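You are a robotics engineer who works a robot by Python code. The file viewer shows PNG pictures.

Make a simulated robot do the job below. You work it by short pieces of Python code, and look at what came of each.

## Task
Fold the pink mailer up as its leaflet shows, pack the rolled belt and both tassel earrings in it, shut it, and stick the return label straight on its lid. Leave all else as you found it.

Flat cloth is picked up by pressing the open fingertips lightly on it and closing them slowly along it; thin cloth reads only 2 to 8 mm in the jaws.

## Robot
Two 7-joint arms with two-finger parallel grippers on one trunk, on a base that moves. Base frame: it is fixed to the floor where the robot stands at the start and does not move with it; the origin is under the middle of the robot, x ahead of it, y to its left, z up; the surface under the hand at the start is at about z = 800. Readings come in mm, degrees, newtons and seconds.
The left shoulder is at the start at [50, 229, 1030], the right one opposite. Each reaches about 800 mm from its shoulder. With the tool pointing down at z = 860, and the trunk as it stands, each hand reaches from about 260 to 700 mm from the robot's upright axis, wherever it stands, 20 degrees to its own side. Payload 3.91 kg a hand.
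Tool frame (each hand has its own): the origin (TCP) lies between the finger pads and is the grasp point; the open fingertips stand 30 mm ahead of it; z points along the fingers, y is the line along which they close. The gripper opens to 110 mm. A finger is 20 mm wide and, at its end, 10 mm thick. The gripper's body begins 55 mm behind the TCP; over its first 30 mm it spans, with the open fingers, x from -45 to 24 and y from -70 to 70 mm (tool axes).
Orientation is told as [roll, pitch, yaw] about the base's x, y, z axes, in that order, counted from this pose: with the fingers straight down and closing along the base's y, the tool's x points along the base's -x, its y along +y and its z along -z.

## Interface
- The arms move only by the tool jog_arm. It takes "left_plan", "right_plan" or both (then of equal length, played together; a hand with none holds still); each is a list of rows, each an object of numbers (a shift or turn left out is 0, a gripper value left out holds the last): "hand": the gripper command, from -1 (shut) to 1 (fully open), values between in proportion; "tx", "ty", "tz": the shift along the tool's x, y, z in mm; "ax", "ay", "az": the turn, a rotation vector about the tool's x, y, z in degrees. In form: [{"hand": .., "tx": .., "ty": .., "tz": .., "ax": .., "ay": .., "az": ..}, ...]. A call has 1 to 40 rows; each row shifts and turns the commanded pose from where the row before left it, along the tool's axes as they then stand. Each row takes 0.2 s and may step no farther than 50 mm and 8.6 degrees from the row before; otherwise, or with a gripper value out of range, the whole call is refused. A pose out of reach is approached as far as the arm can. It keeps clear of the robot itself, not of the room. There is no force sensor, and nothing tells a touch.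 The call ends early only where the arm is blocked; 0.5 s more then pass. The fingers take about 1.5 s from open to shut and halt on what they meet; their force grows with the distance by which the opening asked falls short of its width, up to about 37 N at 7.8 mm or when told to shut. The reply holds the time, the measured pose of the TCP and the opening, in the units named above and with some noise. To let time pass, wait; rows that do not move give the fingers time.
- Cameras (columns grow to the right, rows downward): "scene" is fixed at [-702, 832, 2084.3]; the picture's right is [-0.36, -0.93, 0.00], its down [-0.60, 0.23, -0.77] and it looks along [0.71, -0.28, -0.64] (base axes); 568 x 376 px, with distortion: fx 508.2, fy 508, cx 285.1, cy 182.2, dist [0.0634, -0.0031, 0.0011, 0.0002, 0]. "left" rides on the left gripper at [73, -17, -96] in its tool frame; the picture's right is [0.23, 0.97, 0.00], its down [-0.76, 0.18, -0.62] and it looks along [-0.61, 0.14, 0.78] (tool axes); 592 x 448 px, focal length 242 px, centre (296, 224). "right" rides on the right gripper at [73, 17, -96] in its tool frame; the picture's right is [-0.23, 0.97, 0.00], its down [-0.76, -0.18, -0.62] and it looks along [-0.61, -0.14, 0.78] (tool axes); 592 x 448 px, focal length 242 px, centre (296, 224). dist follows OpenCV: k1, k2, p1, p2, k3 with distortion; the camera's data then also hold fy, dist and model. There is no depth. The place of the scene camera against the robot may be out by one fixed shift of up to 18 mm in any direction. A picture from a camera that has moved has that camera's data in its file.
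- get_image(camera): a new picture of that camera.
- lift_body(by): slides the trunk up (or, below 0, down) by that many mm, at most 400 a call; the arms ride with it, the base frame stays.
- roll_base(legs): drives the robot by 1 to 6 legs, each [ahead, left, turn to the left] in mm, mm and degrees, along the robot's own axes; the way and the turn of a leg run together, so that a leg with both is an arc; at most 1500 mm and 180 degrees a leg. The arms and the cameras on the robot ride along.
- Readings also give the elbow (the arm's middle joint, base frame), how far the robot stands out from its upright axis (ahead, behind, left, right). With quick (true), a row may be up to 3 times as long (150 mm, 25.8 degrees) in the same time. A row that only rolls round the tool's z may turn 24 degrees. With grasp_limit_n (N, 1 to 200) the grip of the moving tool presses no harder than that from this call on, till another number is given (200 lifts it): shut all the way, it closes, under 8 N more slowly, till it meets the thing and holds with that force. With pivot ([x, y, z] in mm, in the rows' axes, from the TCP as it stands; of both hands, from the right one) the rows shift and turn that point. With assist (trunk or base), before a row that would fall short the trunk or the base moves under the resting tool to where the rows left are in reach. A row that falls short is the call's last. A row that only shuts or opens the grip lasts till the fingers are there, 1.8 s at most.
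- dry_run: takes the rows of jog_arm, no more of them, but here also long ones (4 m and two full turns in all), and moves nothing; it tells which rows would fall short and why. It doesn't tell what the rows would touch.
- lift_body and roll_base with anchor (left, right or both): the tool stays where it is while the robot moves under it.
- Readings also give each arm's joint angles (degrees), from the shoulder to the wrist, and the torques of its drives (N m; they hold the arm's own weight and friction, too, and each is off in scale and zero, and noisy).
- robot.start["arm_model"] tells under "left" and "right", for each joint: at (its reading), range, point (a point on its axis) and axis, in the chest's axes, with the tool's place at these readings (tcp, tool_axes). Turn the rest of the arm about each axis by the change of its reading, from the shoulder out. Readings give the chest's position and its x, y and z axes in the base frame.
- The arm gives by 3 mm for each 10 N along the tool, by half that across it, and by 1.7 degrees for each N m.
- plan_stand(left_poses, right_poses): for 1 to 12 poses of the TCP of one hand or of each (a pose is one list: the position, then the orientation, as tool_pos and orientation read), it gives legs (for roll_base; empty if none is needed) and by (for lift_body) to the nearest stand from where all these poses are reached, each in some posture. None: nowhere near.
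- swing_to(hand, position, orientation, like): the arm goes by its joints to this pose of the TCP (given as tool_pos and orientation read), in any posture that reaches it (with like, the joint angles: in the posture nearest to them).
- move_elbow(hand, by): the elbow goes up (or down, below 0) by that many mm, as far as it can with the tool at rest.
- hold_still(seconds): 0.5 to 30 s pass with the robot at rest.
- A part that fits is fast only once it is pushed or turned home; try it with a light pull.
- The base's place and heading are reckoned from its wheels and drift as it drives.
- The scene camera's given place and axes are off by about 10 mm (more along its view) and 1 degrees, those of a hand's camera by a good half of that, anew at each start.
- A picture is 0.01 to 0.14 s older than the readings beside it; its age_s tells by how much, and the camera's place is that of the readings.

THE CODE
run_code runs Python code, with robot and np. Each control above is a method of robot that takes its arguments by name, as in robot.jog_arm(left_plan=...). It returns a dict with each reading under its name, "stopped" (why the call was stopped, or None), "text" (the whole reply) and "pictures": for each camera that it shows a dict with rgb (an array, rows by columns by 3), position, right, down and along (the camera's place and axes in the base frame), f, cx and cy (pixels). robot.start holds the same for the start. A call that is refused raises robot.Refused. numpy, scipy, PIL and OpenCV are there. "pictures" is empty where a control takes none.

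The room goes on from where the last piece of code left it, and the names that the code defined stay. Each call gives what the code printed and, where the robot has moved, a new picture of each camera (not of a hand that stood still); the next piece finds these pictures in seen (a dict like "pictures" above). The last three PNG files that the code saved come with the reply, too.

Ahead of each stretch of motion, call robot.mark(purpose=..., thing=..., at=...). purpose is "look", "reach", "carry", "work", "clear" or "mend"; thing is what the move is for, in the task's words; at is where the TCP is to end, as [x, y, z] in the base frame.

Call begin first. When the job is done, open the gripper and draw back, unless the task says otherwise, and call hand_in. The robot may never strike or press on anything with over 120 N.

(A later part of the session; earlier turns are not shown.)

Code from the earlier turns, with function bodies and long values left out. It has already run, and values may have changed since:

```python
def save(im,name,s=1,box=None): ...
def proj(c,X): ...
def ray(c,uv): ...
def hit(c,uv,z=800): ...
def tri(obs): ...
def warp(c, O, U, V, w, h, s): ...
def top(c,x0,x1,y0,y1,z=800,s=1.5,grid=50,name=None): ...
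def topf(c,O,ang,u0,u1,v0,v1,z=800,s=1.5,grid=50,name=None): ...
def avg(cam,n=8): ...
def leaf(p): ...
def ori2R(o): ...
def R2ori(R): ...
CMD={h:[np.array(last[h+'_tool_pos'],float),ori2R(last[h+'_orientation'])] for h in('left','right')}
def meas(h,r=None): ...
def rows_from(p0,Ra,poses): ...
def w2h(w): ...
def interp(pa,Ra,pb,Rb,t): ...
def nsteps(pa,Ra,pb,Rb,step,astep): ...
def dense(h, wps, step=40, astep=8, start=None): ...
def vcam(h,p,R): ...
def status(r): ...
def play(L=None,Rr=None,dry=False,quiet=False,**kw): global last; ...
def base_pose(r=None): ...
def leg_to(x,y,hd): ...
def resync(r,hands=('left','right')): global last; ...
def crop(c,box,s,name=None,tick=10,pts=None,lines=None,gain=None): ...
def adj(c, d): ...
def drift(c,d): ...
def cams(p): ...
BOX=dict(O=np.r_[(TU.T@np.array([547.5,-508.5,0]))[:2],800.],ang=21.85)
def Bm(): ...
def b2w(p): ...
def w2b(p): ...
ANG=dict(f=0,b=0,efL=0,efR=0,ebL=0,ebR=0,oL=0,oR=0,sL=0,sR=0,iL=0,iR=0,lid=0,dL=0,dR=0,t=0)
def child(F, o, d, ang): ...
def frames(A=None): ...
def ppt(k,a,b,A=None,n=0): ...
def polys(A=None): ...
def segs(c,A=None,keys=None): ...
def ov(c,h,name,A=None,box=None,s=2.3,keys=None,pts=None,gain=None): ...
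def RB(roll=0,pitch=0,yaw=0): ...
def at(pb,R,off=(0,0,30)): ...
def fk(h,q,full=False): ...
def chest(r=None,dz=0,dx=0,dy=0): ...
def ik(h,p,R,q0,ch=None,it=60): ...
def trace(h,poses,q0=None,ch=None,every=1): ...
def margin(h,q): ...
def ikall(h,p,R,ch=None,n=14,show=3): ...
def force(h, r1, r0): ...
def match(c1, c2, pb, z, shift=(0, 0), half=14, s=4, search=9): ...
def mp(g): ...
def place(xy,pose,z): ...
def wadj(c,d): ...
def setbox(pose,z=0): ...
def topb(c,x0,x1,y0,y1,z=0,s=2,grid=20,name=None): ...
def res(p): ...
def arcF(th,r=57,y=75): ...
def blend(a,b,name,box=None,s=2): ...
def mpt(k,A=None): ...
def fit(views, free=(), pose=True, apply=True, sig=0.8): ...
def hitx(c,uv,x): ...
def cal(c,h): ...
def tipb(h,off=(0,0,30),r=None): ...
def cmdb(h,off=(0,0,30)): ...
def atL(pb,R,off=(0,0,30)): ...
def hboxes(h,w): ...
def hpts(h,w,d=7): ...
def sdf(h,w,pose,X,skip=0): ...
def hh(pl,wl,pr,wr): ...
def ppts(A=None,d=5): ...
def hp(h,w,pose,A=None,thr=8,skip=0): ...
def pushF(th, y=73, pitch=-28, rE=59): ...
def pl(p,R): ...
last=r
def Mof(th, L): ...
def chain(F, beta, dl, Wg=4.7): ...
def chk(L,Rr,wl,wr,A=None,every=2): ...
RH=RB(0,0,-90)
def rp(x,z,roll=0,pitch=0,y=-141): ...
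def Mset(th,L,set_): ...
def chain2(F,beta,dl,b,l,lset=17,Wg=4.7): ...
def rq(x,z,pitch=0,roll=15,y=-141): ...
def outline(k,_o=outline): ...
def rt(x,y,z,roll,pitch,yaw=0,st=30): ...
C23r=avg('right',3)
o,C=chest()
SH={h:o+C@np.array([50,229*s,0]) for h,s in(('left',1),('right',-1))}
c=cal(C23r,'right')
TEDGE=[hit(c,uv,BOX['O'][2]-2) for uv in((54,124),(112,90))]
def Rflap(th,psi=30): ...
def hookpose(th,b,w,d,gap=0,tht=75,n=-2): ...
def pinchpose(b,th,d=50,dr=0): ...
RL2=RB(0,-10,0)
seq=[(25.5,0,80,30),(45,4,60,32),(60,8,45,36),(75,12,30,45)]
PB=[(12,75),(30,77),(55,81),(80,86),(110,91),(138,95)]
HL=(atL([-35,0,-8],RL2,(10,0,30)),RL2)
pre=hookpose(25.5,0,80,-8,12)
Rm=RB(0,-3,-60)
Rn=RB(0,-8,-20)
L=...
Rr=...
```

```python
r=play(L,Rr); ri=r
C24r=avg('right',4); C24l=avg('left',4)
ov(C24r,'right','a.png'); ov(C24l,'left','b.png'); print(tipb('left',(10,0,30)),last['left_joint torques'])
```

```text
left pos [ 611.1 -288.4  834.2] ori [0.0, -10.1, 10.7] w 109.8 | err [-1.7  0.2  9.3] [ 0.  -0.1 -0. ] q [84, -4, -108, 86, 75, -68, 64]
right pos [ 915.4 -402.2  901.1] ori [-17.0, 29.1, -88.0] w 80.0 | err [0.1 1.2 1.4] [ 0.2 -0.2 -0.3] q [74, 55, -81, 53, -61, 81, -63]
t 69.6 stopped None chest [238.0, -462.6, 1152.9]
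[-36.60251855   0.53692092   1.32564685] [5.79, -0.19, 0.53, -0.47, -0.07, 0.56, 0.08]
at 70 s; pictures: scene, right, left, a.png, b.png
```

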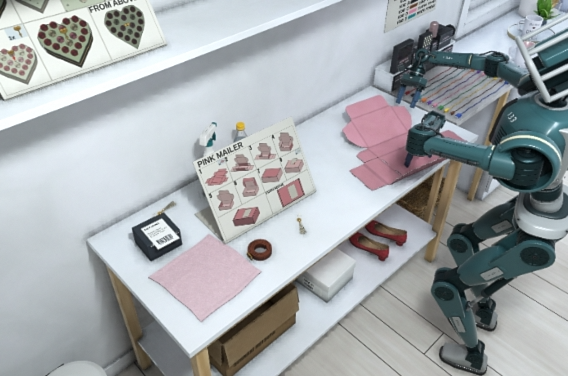

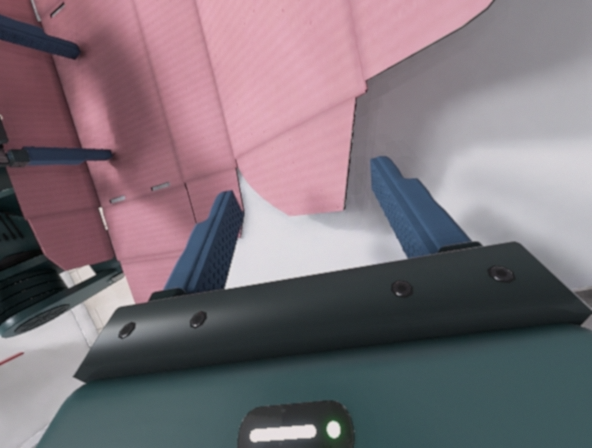

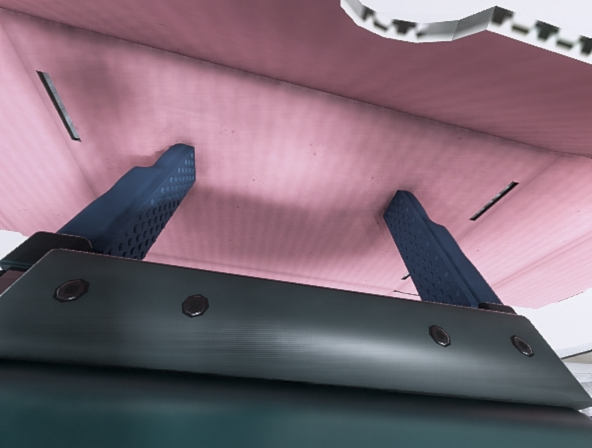

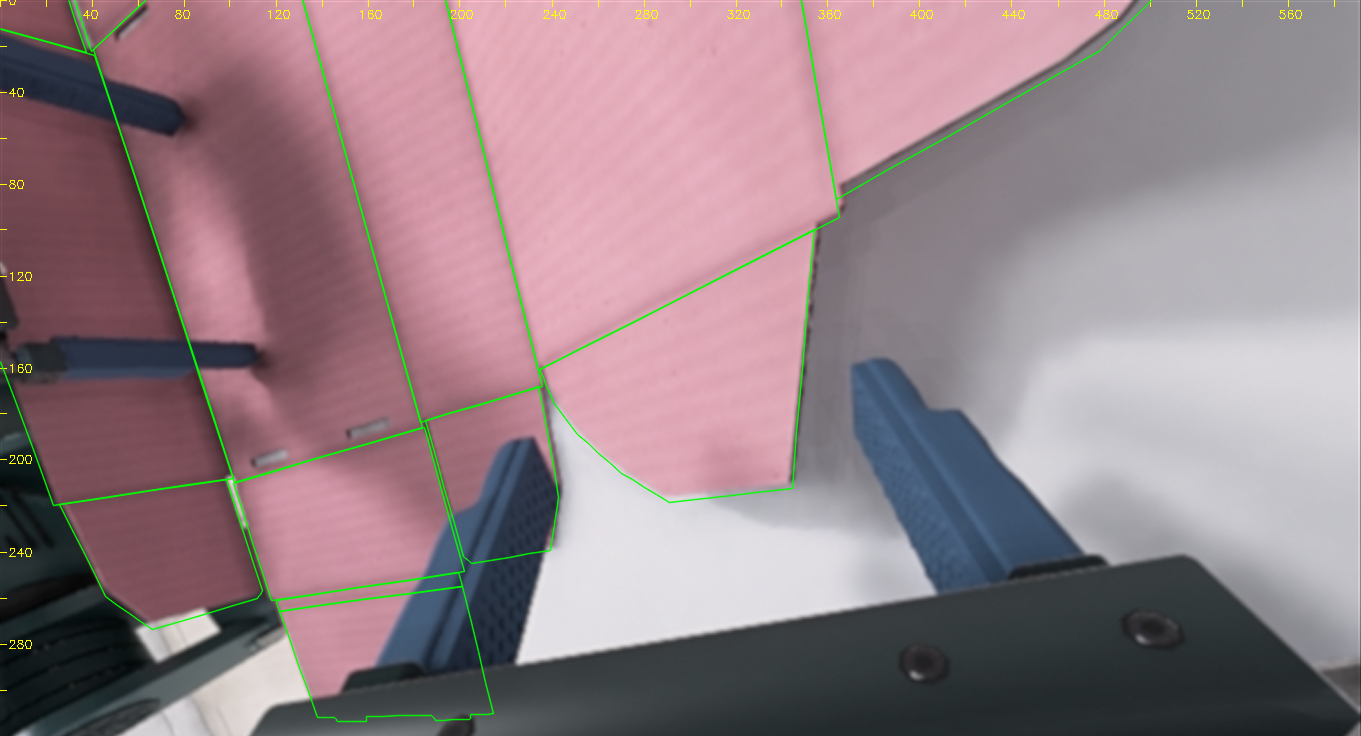

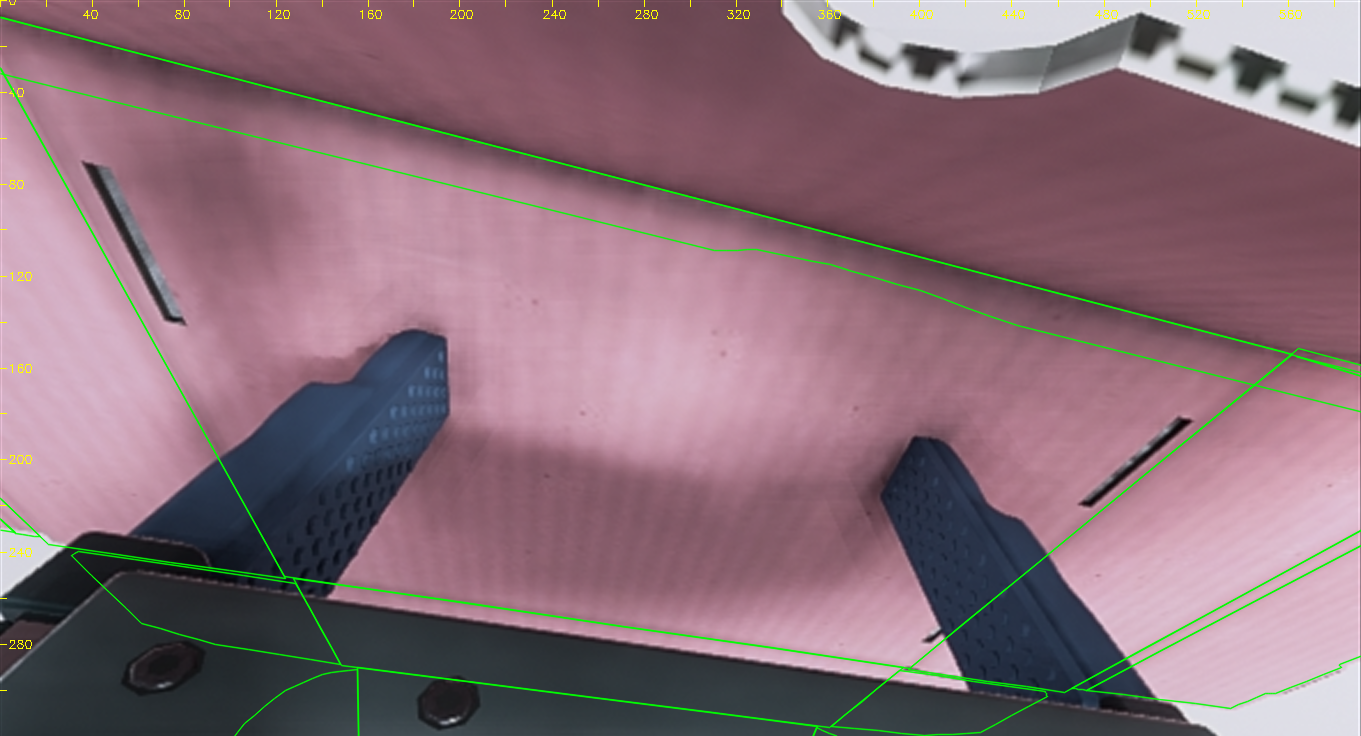

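```python
robot.mark(purpose='work',thing='lid of the pink mailer: raise it into the jaws',at=list(hookpose(75,11,30,46)[0]))
W=[(*hookpose(25.5,0,80,30,7)[:3],14),(*hookpose(25.5,0,80,30,0)[:3],8)]+[hookpose(th,b,w,d,g) for th,b,w,d,g in ((29,0,80,30,-1),(33,0.5,80,31,-1.5),(38,1.5,80,32,-1.5),(44,3,73,33,-1.5),(50,4.5,64,35,-1),(56,6,55,37,-1),(62,7.5,46,39,0),(68,9,37,42,0),(73,10.5,30,46,0))]
r=play(None,dense('right',W)); rj=r
C25r=avg('right',4); S7=avg('scene',3)
A_=dict(b=10.5,lid=62.5); ov(C25r,'right','a.png',A=A_); ov(S7,'scene','c.png',A=A_,box=(320,40,490,200),s=6);
```

```text
left pos [ 611.2 -288.4  834.2] ori [0.0, -10.0, 10.7] w 109.8 | err [-1.6  0.2  9.3] [ 0. -0. -0.] q [84, -4, -108, 86, 75, -68, 64]
right pos [ 831.3 -387.3  924.5] ori [-17.0, 29.1, -87.9] w 30.1 | err [0.3 0.3 2.1] [ 0.2 -0.2 -0.2] q [74, 66, -80, 83, -64, 72, -45]
t 73.0 stopped None chest [238.3, -462.6, 1152.7]
at 73 s; pictures: scene, right, a.png, c.png
```

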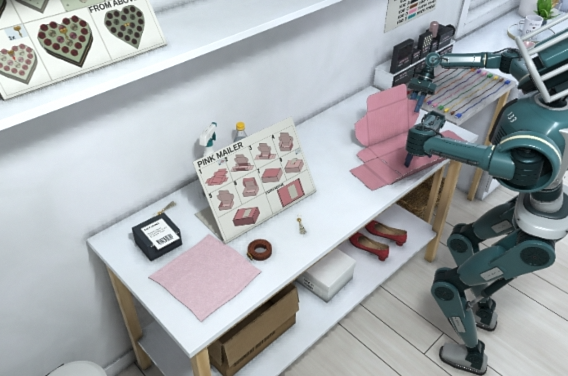

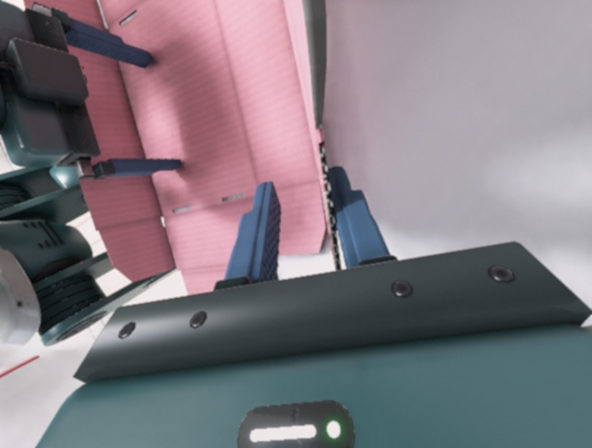

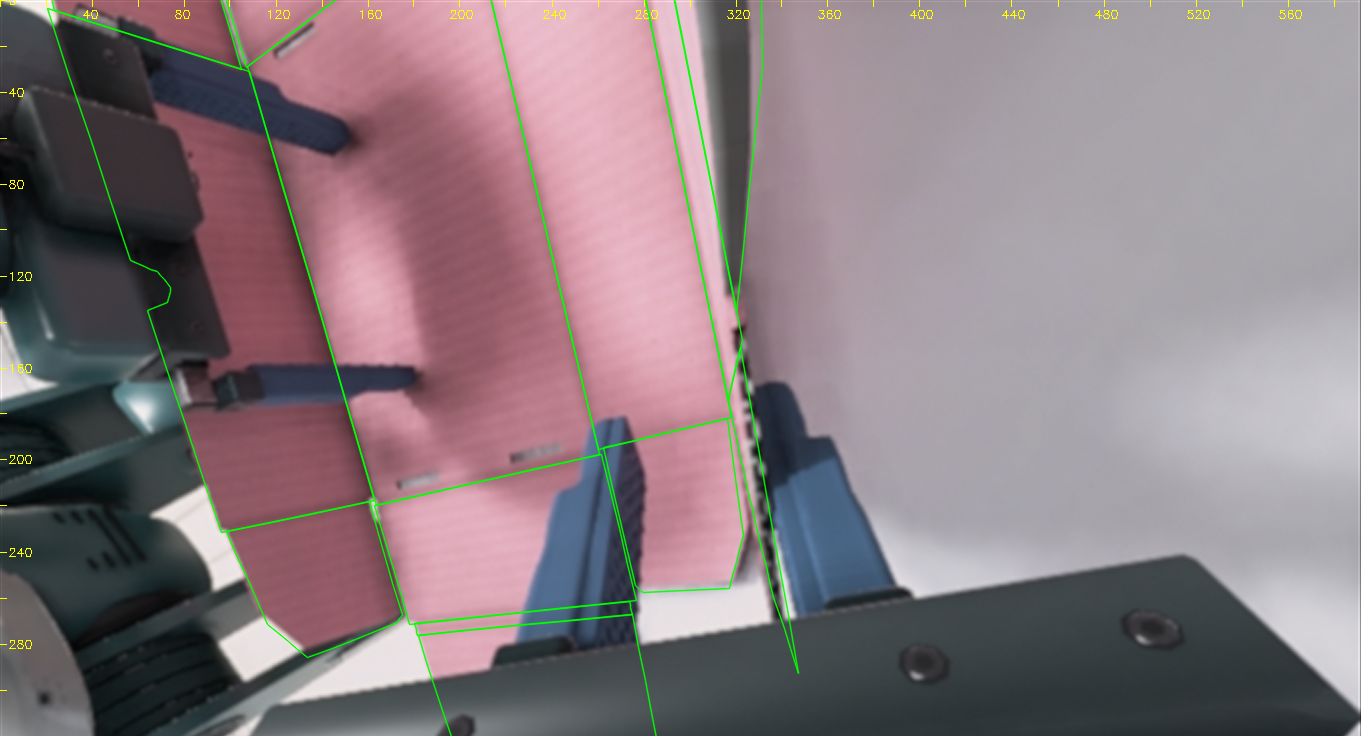

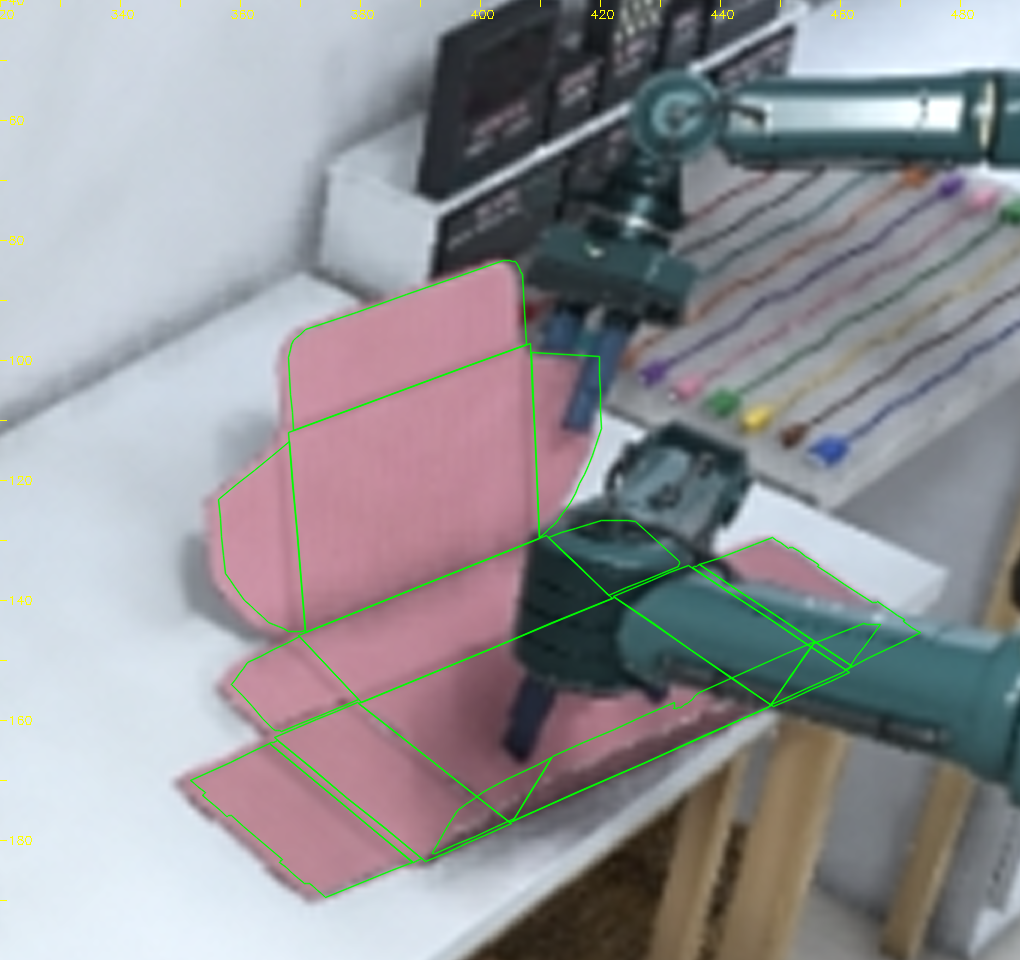

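```python
q=pinchpose(10,75,48)
W=[(*interp(*CMD['right'],q[0],q[1],t),w2h(w)) for t,w in((0.35,20),(0.7,10),(1,0))]+[(q[0],q[1],-1)]
r=play(None,W); rk=r
C26r=avg('right',5)
ov(C26r,'right','a.png',A=dict(b=10,lid=65),box=(200,0,400,280),s=4); crop(C26r,(200,0,400,280),4,'b.png',gain=1.4);
```

```text
left pos [ 611.2 -288.5  834.2] ori [0.0, -10.0, 10.7] w 109.8 | err [-1.6  0.1  9.3] [ 0. -0. -0.] q [84, -4, -108, 86, 75, -68, 64]
right pos [ 841.5 -383.7  921.4] ori [-16.3, 29.3, -87.9] w 2.0 | err [2.  1.1 3.8] [ 0.5 -0.8 -0.6] q [73, 65, -80, 80, -64, 72, -47]
t 73.8 stopped None chest [238.4, -462.9, 1152.7]
at 74 s; pictures: scene, right, a.png, b.png
```

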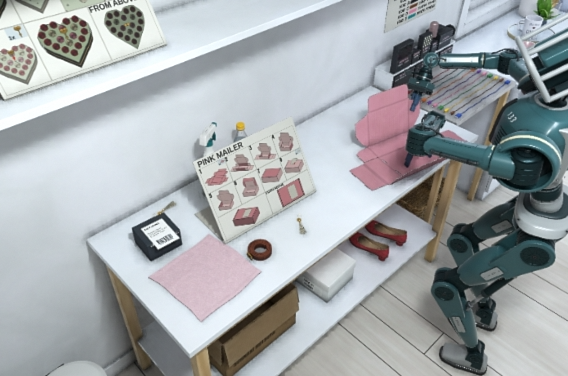

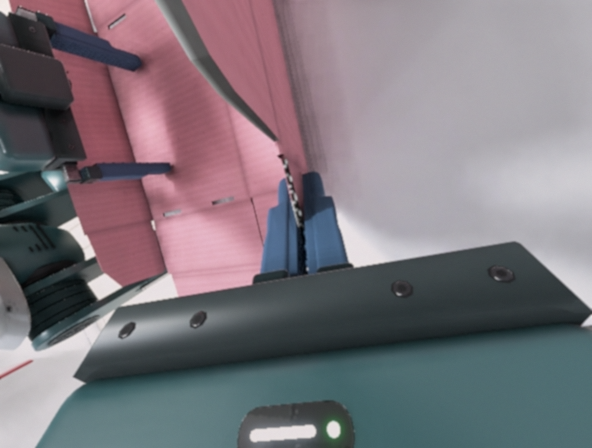

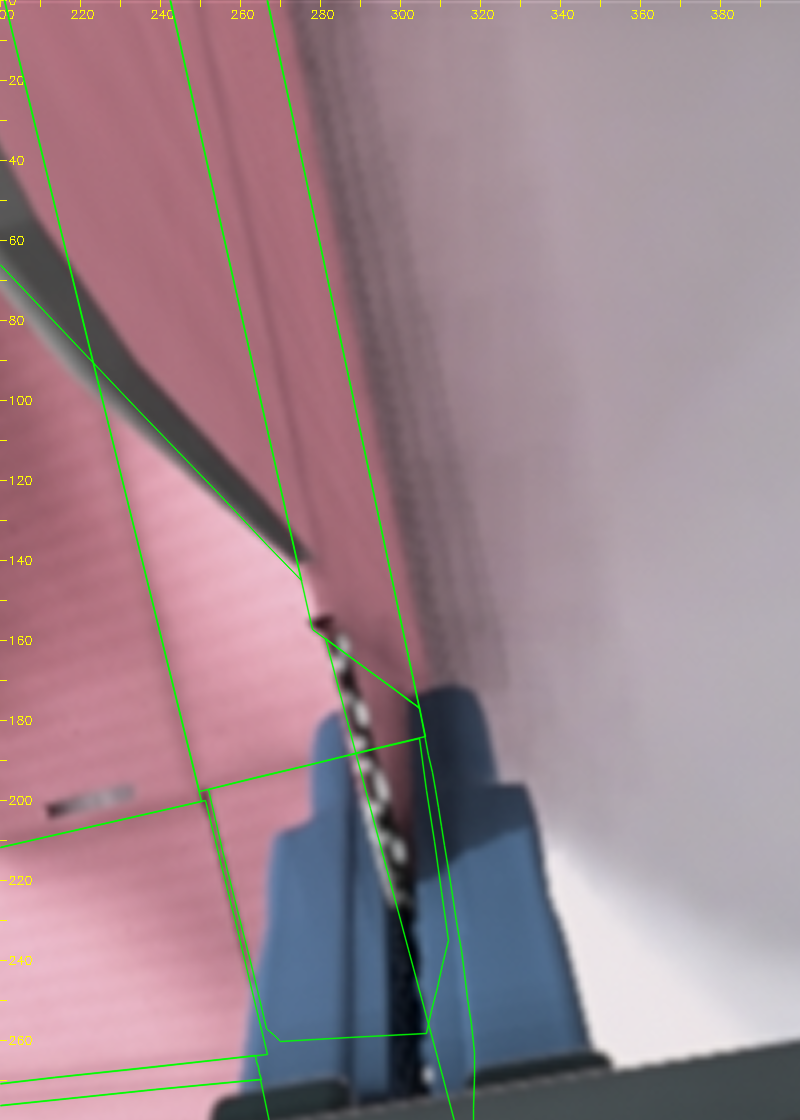

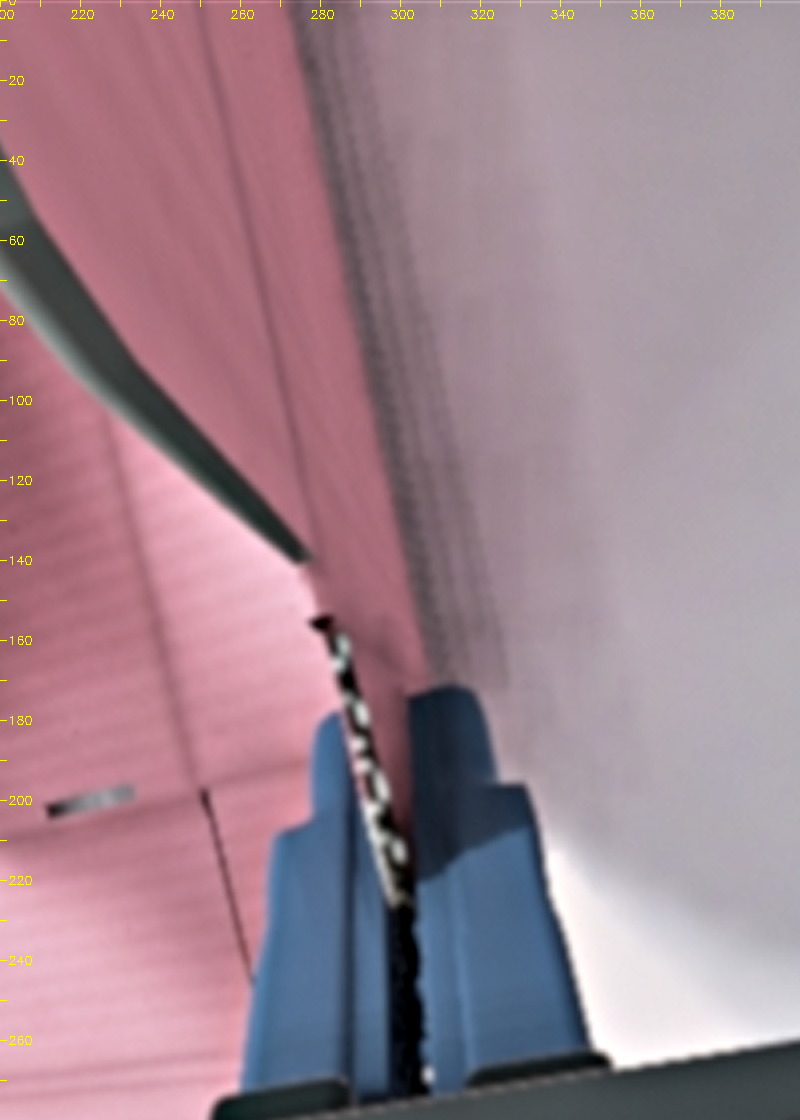

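```python
def lidang(b): return float(np.interp(b,[10,30,55,80,110,138],[75,77,81,86,91,95]))
def PP(b,dr=-0.5): return pinchpose(b,lidang(b),48,dr)
robot.mark(purpose='work',thing='back wall of the pink mailer: fold it up',at=list(PP(80)[0]))
r=play(None,dense('right',[PP(b) for b in (14,20,28,37,46,55,64,72,80)])); rl=r
C27r=avg('right',3); C27l=avg('left',3); S8=avg('scene',3)
A_=dict(b=80,lid=6); ov(C27r,'right','a.png',A=A_); blend(C24l,C27l,'b.png'); ov(S8,'scene','c.png',A=A_,box=(320,40,490,200),s=6)
print(force('left',rl,rk),last['right_joint torques'])
```

```text
left pos [ 611.2 -288.5  834.2] ori [0.0, -10.0, 10.7] w 109.8 | err [-1.6  0.1  9.3] [ 0. -0. -0.] q [84, -4, -108, 86, 75, -68, 64]
right pos [ 766.8 -398.5  985.4] ori [-1.6, 30.4, -81.1] w 2.2 | err [4.1 0.9 6.6] [ 0.9 -2.5 -1. ] q [78, 79, -77, 112, -76, 65, -29]
t 76.0 stopped None chest [238.1, -462.9, 1152.8]
(array([-1.6,  1. ,  1.9]), array([ 0.82, -0.18, -0.48,  0.29,  0.09, -0.31,  0.07])) [4.01, -1.0, 1.26, 3.15, 2.2, 1.27, 0.23]
at 76 s; pictures: scene, right, a.png, b.png, c.png
```

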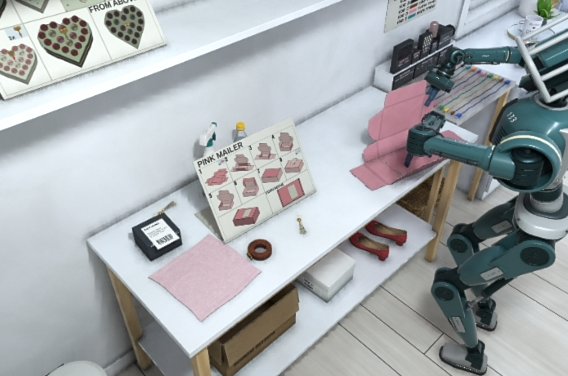

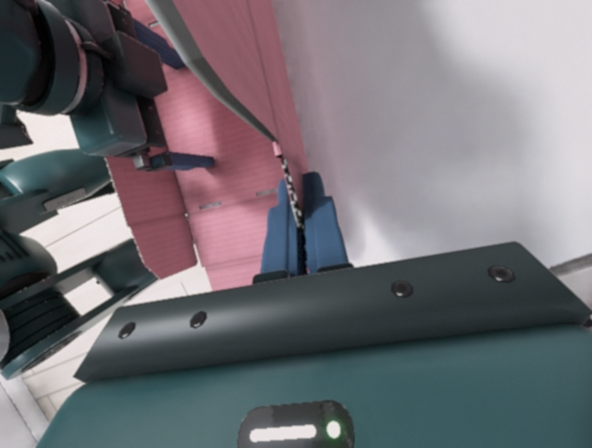

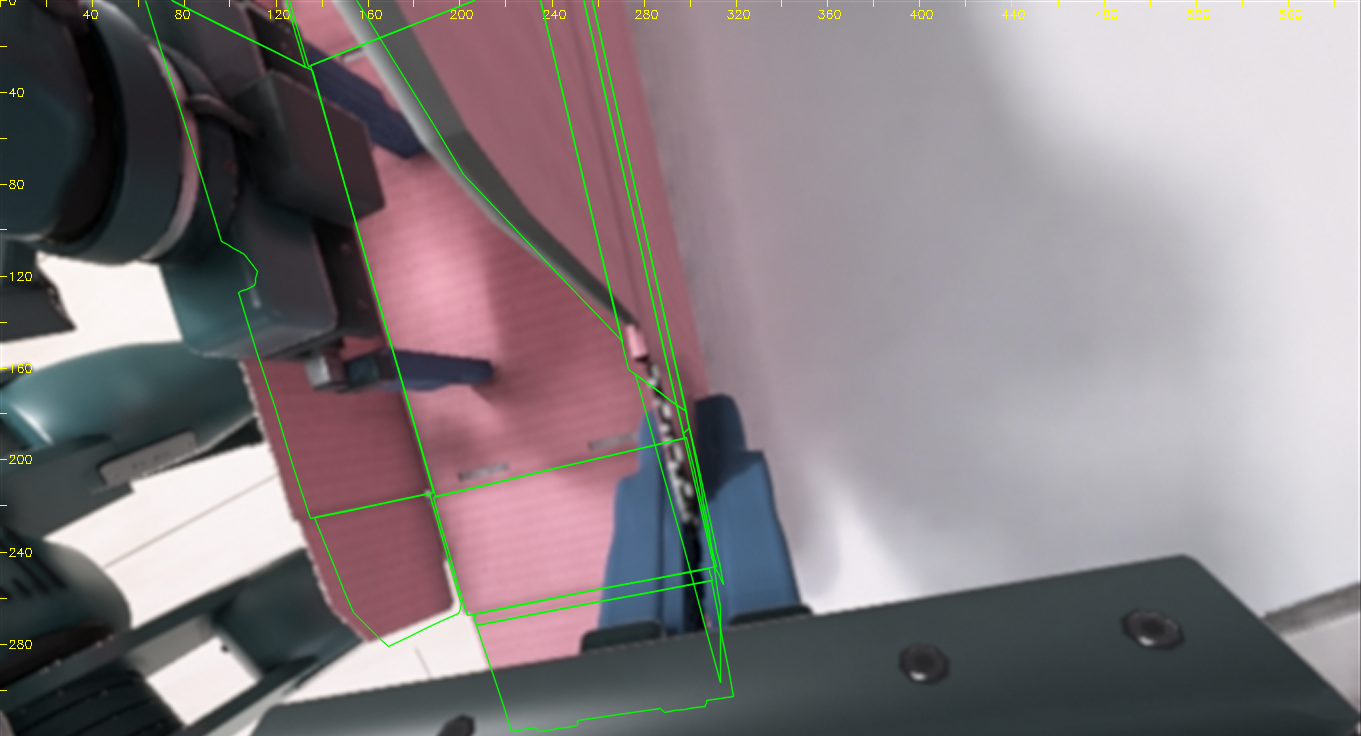

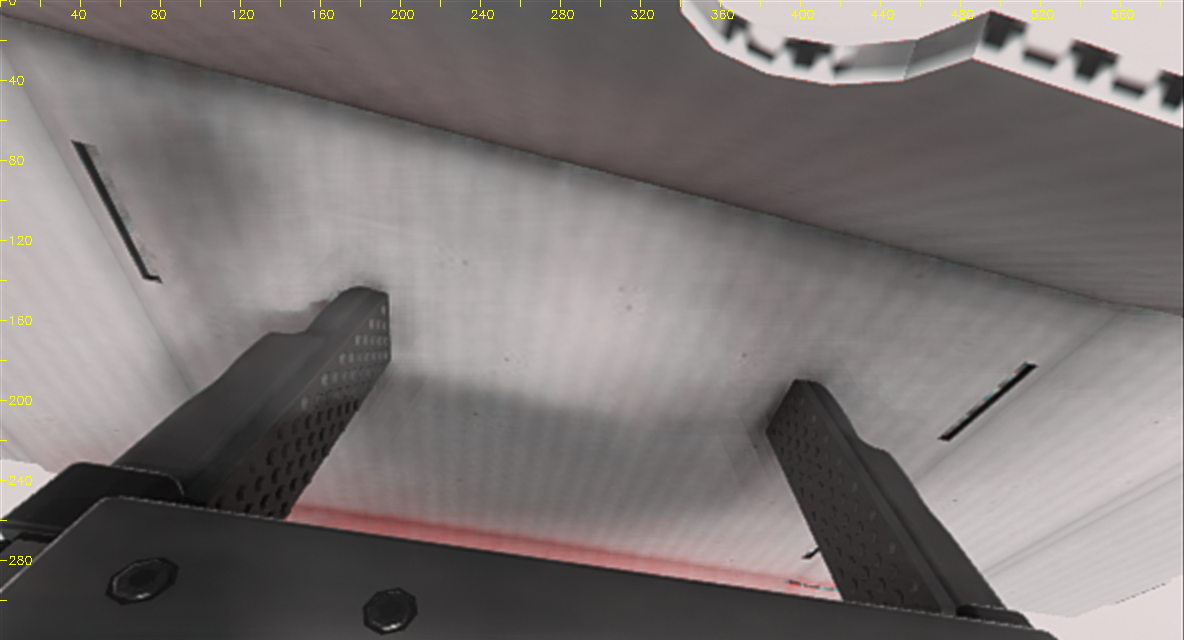

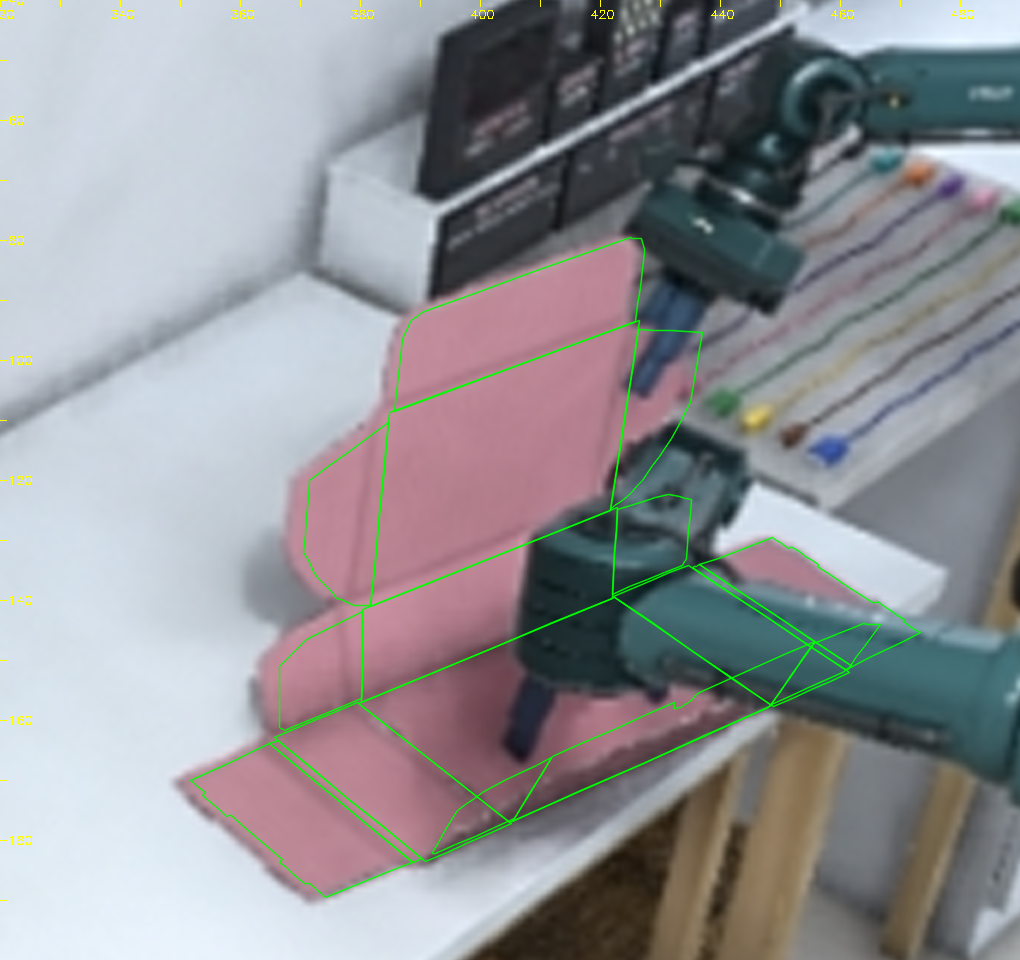

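```python
def lidang(b): return float(np.interp(b,[10,30,55,80,110,138,150],[75,77,81,86,91,95,96]))
def PP(b,dr=0): return pinchpose(b,lidang(b),45,dr)
robot.mark(purpose='work',thing='back wall of the pink mailer: overbend its crease',at=list(PP(136)[0]))
r=play(None,dense('right',[PP(b) for b in (86,94,103,112,121,129,136)])); rm=r
C28r=avg('right',3); C28l=avg('left',3); S9=avg('scene',3)
A_=dict(b=130,lid=-37); ov(C28r,'right','a.png',A=A_); ov(C28l,'left','b.png',A=A_); ov(S9,'scene','c.png',A=A_,box=(320,40,490,200),s=6)
print(force('left',rm,rk),last['right_joint torques'])
```

```text
left pos [ 611.1 -288.5  834.3] ori [0.0, -10.2, 10.7] w 109.8 | err [-1.7  0.1  9.4] [ 0.  -0.2 -0. ] q [84, -4, -108, 86, 75, -68, 64]
right pos [ 682.6 -414.5  967.9] ori [6.2, 30.3, -76.0] w 1.9 | err [-1.6  1.6  6.4] [ 0.6 -0.5  0.2] q [74, 88, -78, 134, -92, 56, -15]
t 77.8 stopped None chest [237.7, -461.3, 1152.3]
(array([ 0. , -0.3, -0.9]), array([-0.24, -0.54, -0.32, -0.24,  0.22, -0.35,  0.07])) [2.56, 2.02, 1.32, -1.21, -0.51, 0.16, -0.05]
at 78 s; pictures: scene, right, a.png, b.png, c.png
```

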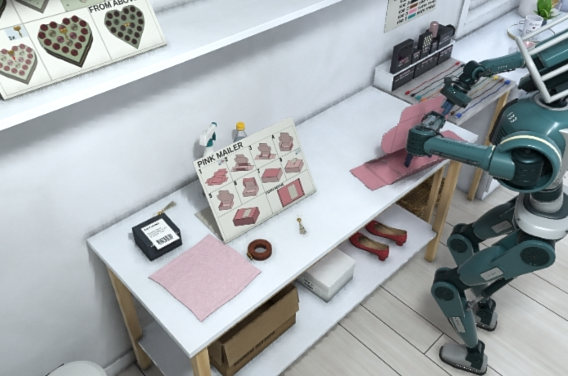

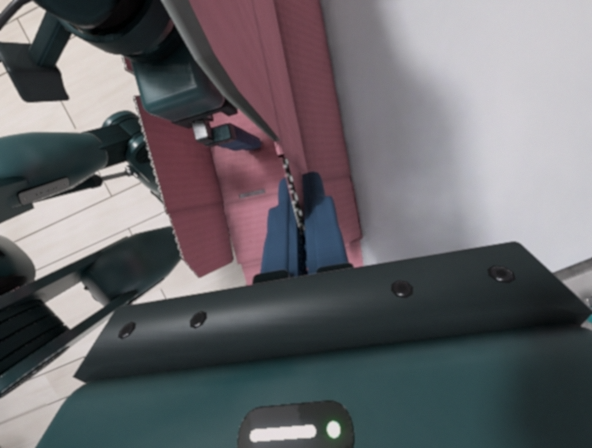

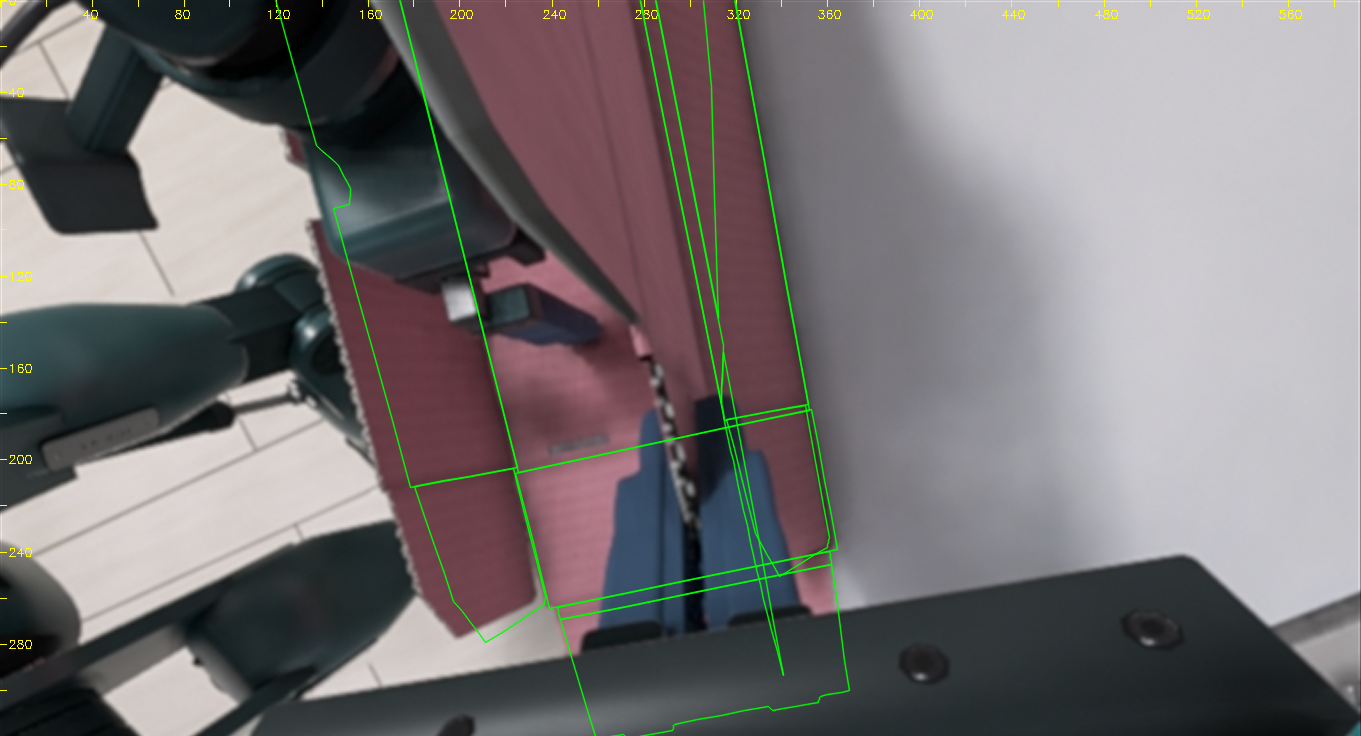

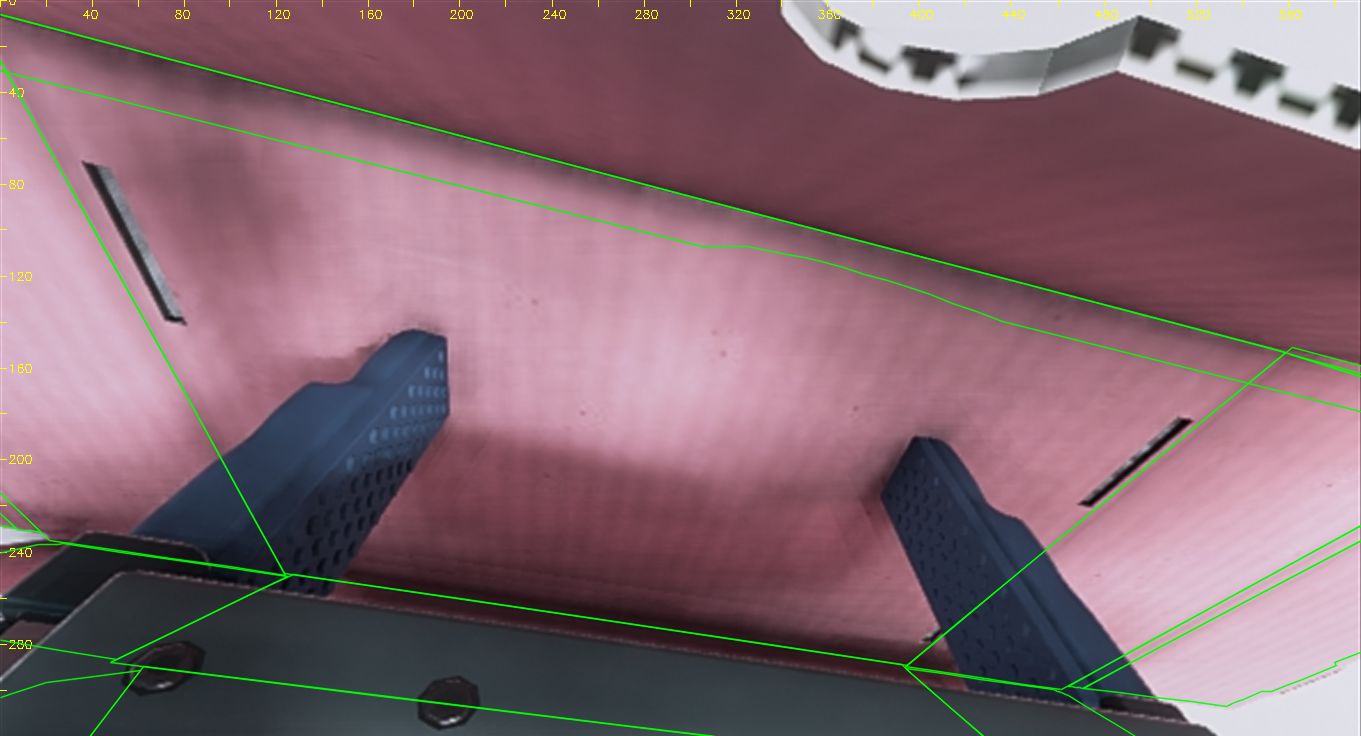

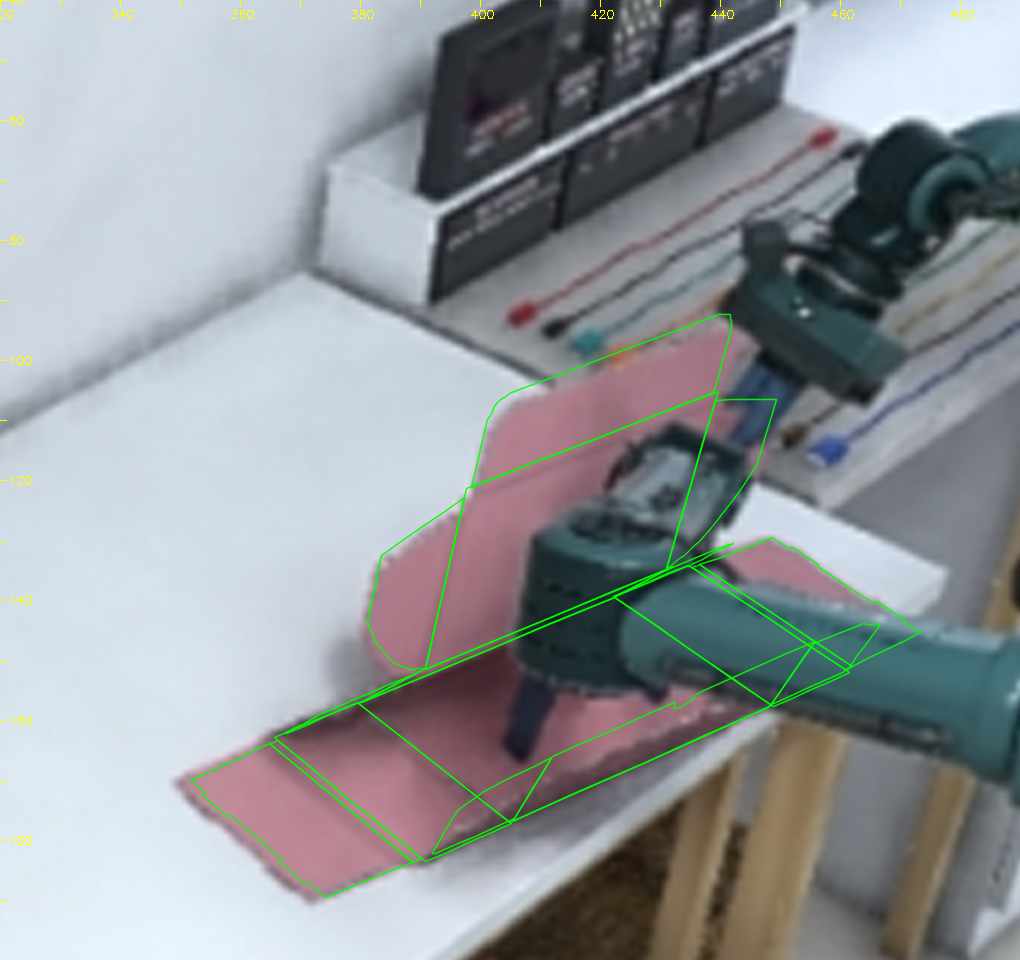

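```python
r=play(None,dense('right',[PP(141)])); print(last['right_joint torques'])
robot.mark(purpose='work',thing='back wall of the pink mailer: let it come back upright',at=list(PP(80)[0]))
def PQ(b,th,d=44): return pinchpose(b,th,d)
W=[PQ(132,94),PQ(121,93),PQ(110,92),PQ(99,90),PQ(89,88),PQ(80,87)]
Rr=dense('right',W); Rr+=[(Rr[-1][0],Rr[-1][1],w2h(50))]
r=play(None,Rr); rn=r
C29r=avg('right',4); S10=avg('scene',3)
A_=dict(b=72,lid=10,f=66); ov(C29r,'right','a.png',A=A_); ov(S10,'scene','c.png',A=A_,box=(320,40,490,200),s=6);
```

```text
left pos [ 611.1 -288.5  834.3] ori [0.0, -10.2, 10.7] w 109.8 | err [-1.7  0.1  9.4] [ 0.  -0.2 -0. ] q [84, -4, -108, 86, 75, -68, 64]
right pos [ 676.6 -415.   964.3] ori [6.9, 30.3, -76.1] w 1.9 | err [-2.5  2.   7.6] [ 0.6 -0.6 -0.3] q [73, 88, -79, 136, -94, 55, -13]
t 78.5 stopped None chest [237.6, -461.4, 1152.3]
[2.11, 2.55, 1.05, -0.91, -0.16, 0.14, -0.02]
left pos [ 611.2 -288.5  834.2] ori [0.0, -10.0, 10.7] w 109.8 | err [-1.6  0.1  9.3] [ 0. -0. -0.] q [84, -4, -108, 86, 75, -68, 64]
right pos [ 759.4 -402.6  981.6] ori [-3.2, 30.0, -81.0] w 50.4 | err [-2.2 -0.6 -1.8] [ 0.1 -0.2 -0.1] q [75, 80, -75, 112, -76, 66, -29]
t 81.3 stopped None chest [239.3, -462.2, 1151.9]
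at 81 s; pictures: scene, right, a.png, c.png
```

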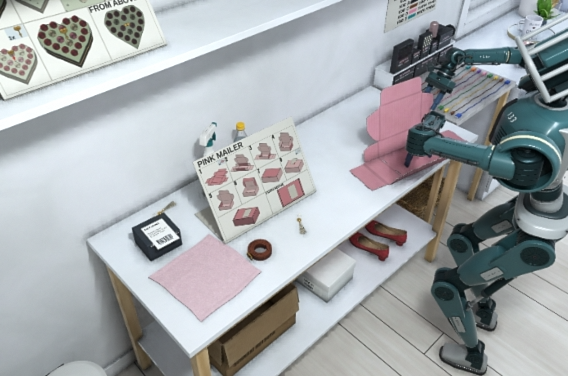

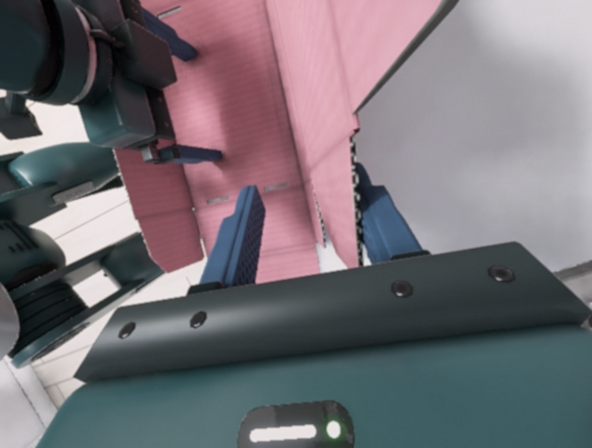

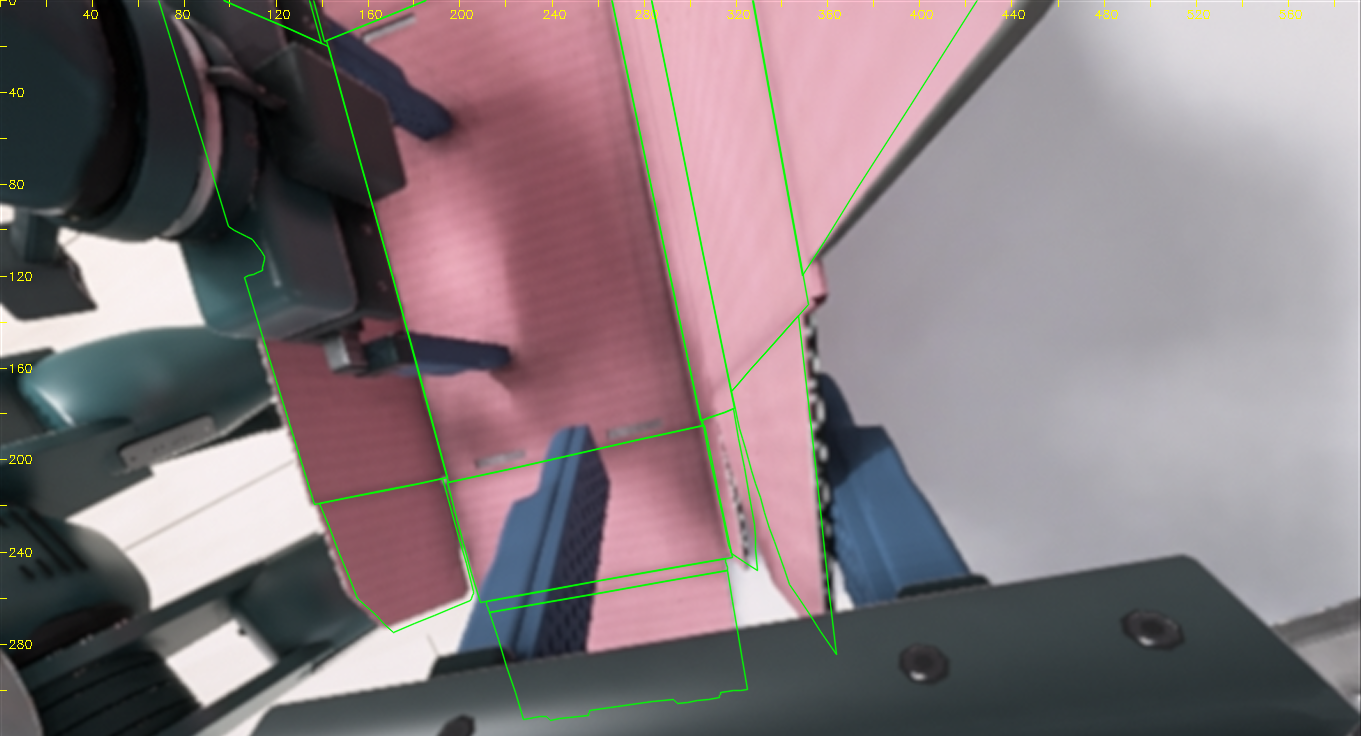

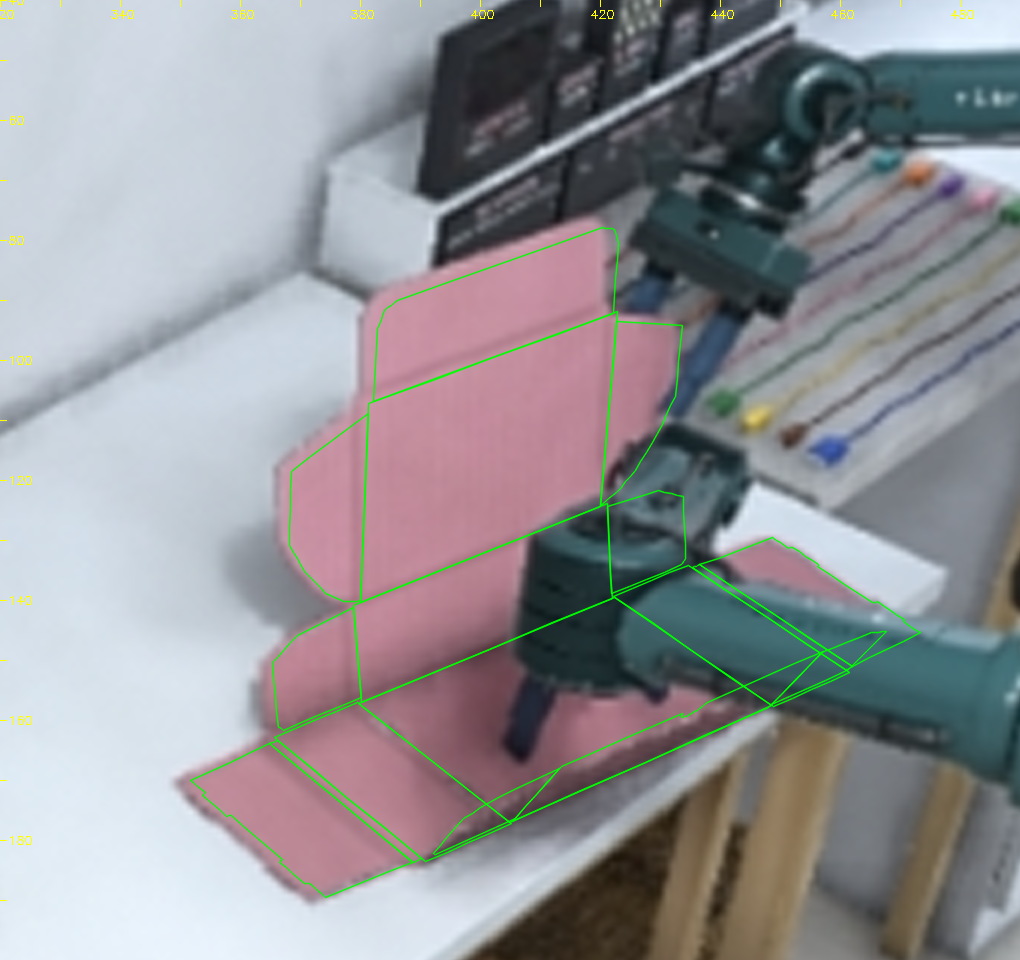

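```python
p0,Rc=CMD['right']
Re=RB(45,0,0); pe=at([118,-205,45],Re)
w1=(p0-Rc[:,2]*58+Bm()@np.array([8,-8,0]),Rc,70,25)
Rmid=interp(p0,Rc,pe,Re,0.45)[1]
Rr=dense('right',[w1,(at([112,-225,150],Rmid),Rmid,0,30),(pe,Re,0,25)],astep=8)
for A_ in (dict(b=74,lid=6),dict(b=66,lid=-5)): print([hp('right',50,q,A_,thr=6) for q in Rr[2::2]])
play(None,Rr,dry=True)
robot.mark(purpose='reach',thing='right back ear of the pink mailer',at=list(pe))
r=play(None,Rr); ro=r
C30r=avg('right',4); S11=avg('scene',3)
A_=dict(b=68,lid=0,f=66); ov(C30r,'right','a.png',A=A_); ov(S11,'scene','c.png',A=A_,box=(320,40,490,200),s=6);
```

```text
[{}, {}, {}, {}, {}, {}, {}]
[{}, {}, {}, {}, {}, {}, {}]
right every row is in reach
left pos [ 611.2 -288.5  834.2] ori [0.0, -10.1, 10.7] w 109.8 | err [-1.6  0.1  9.3] [ 0.  -0.1 -0. ] q [84, -4, -107, 86, 75, -68, 64]
right pos [ 801.9 -484.5  870.9] ori [45.3, -0.4, 10.6] w 0.0 | err [0.6 1.2 1.3] [ 0.4 -0.3 -0.1] q [71, 90, -98, 100, -43, 42, -171]
t 85.1 stopped None chest [238.0, -461.6, 1149.1]
at 85 s; pictures: scene, right, a.png, c.png
```

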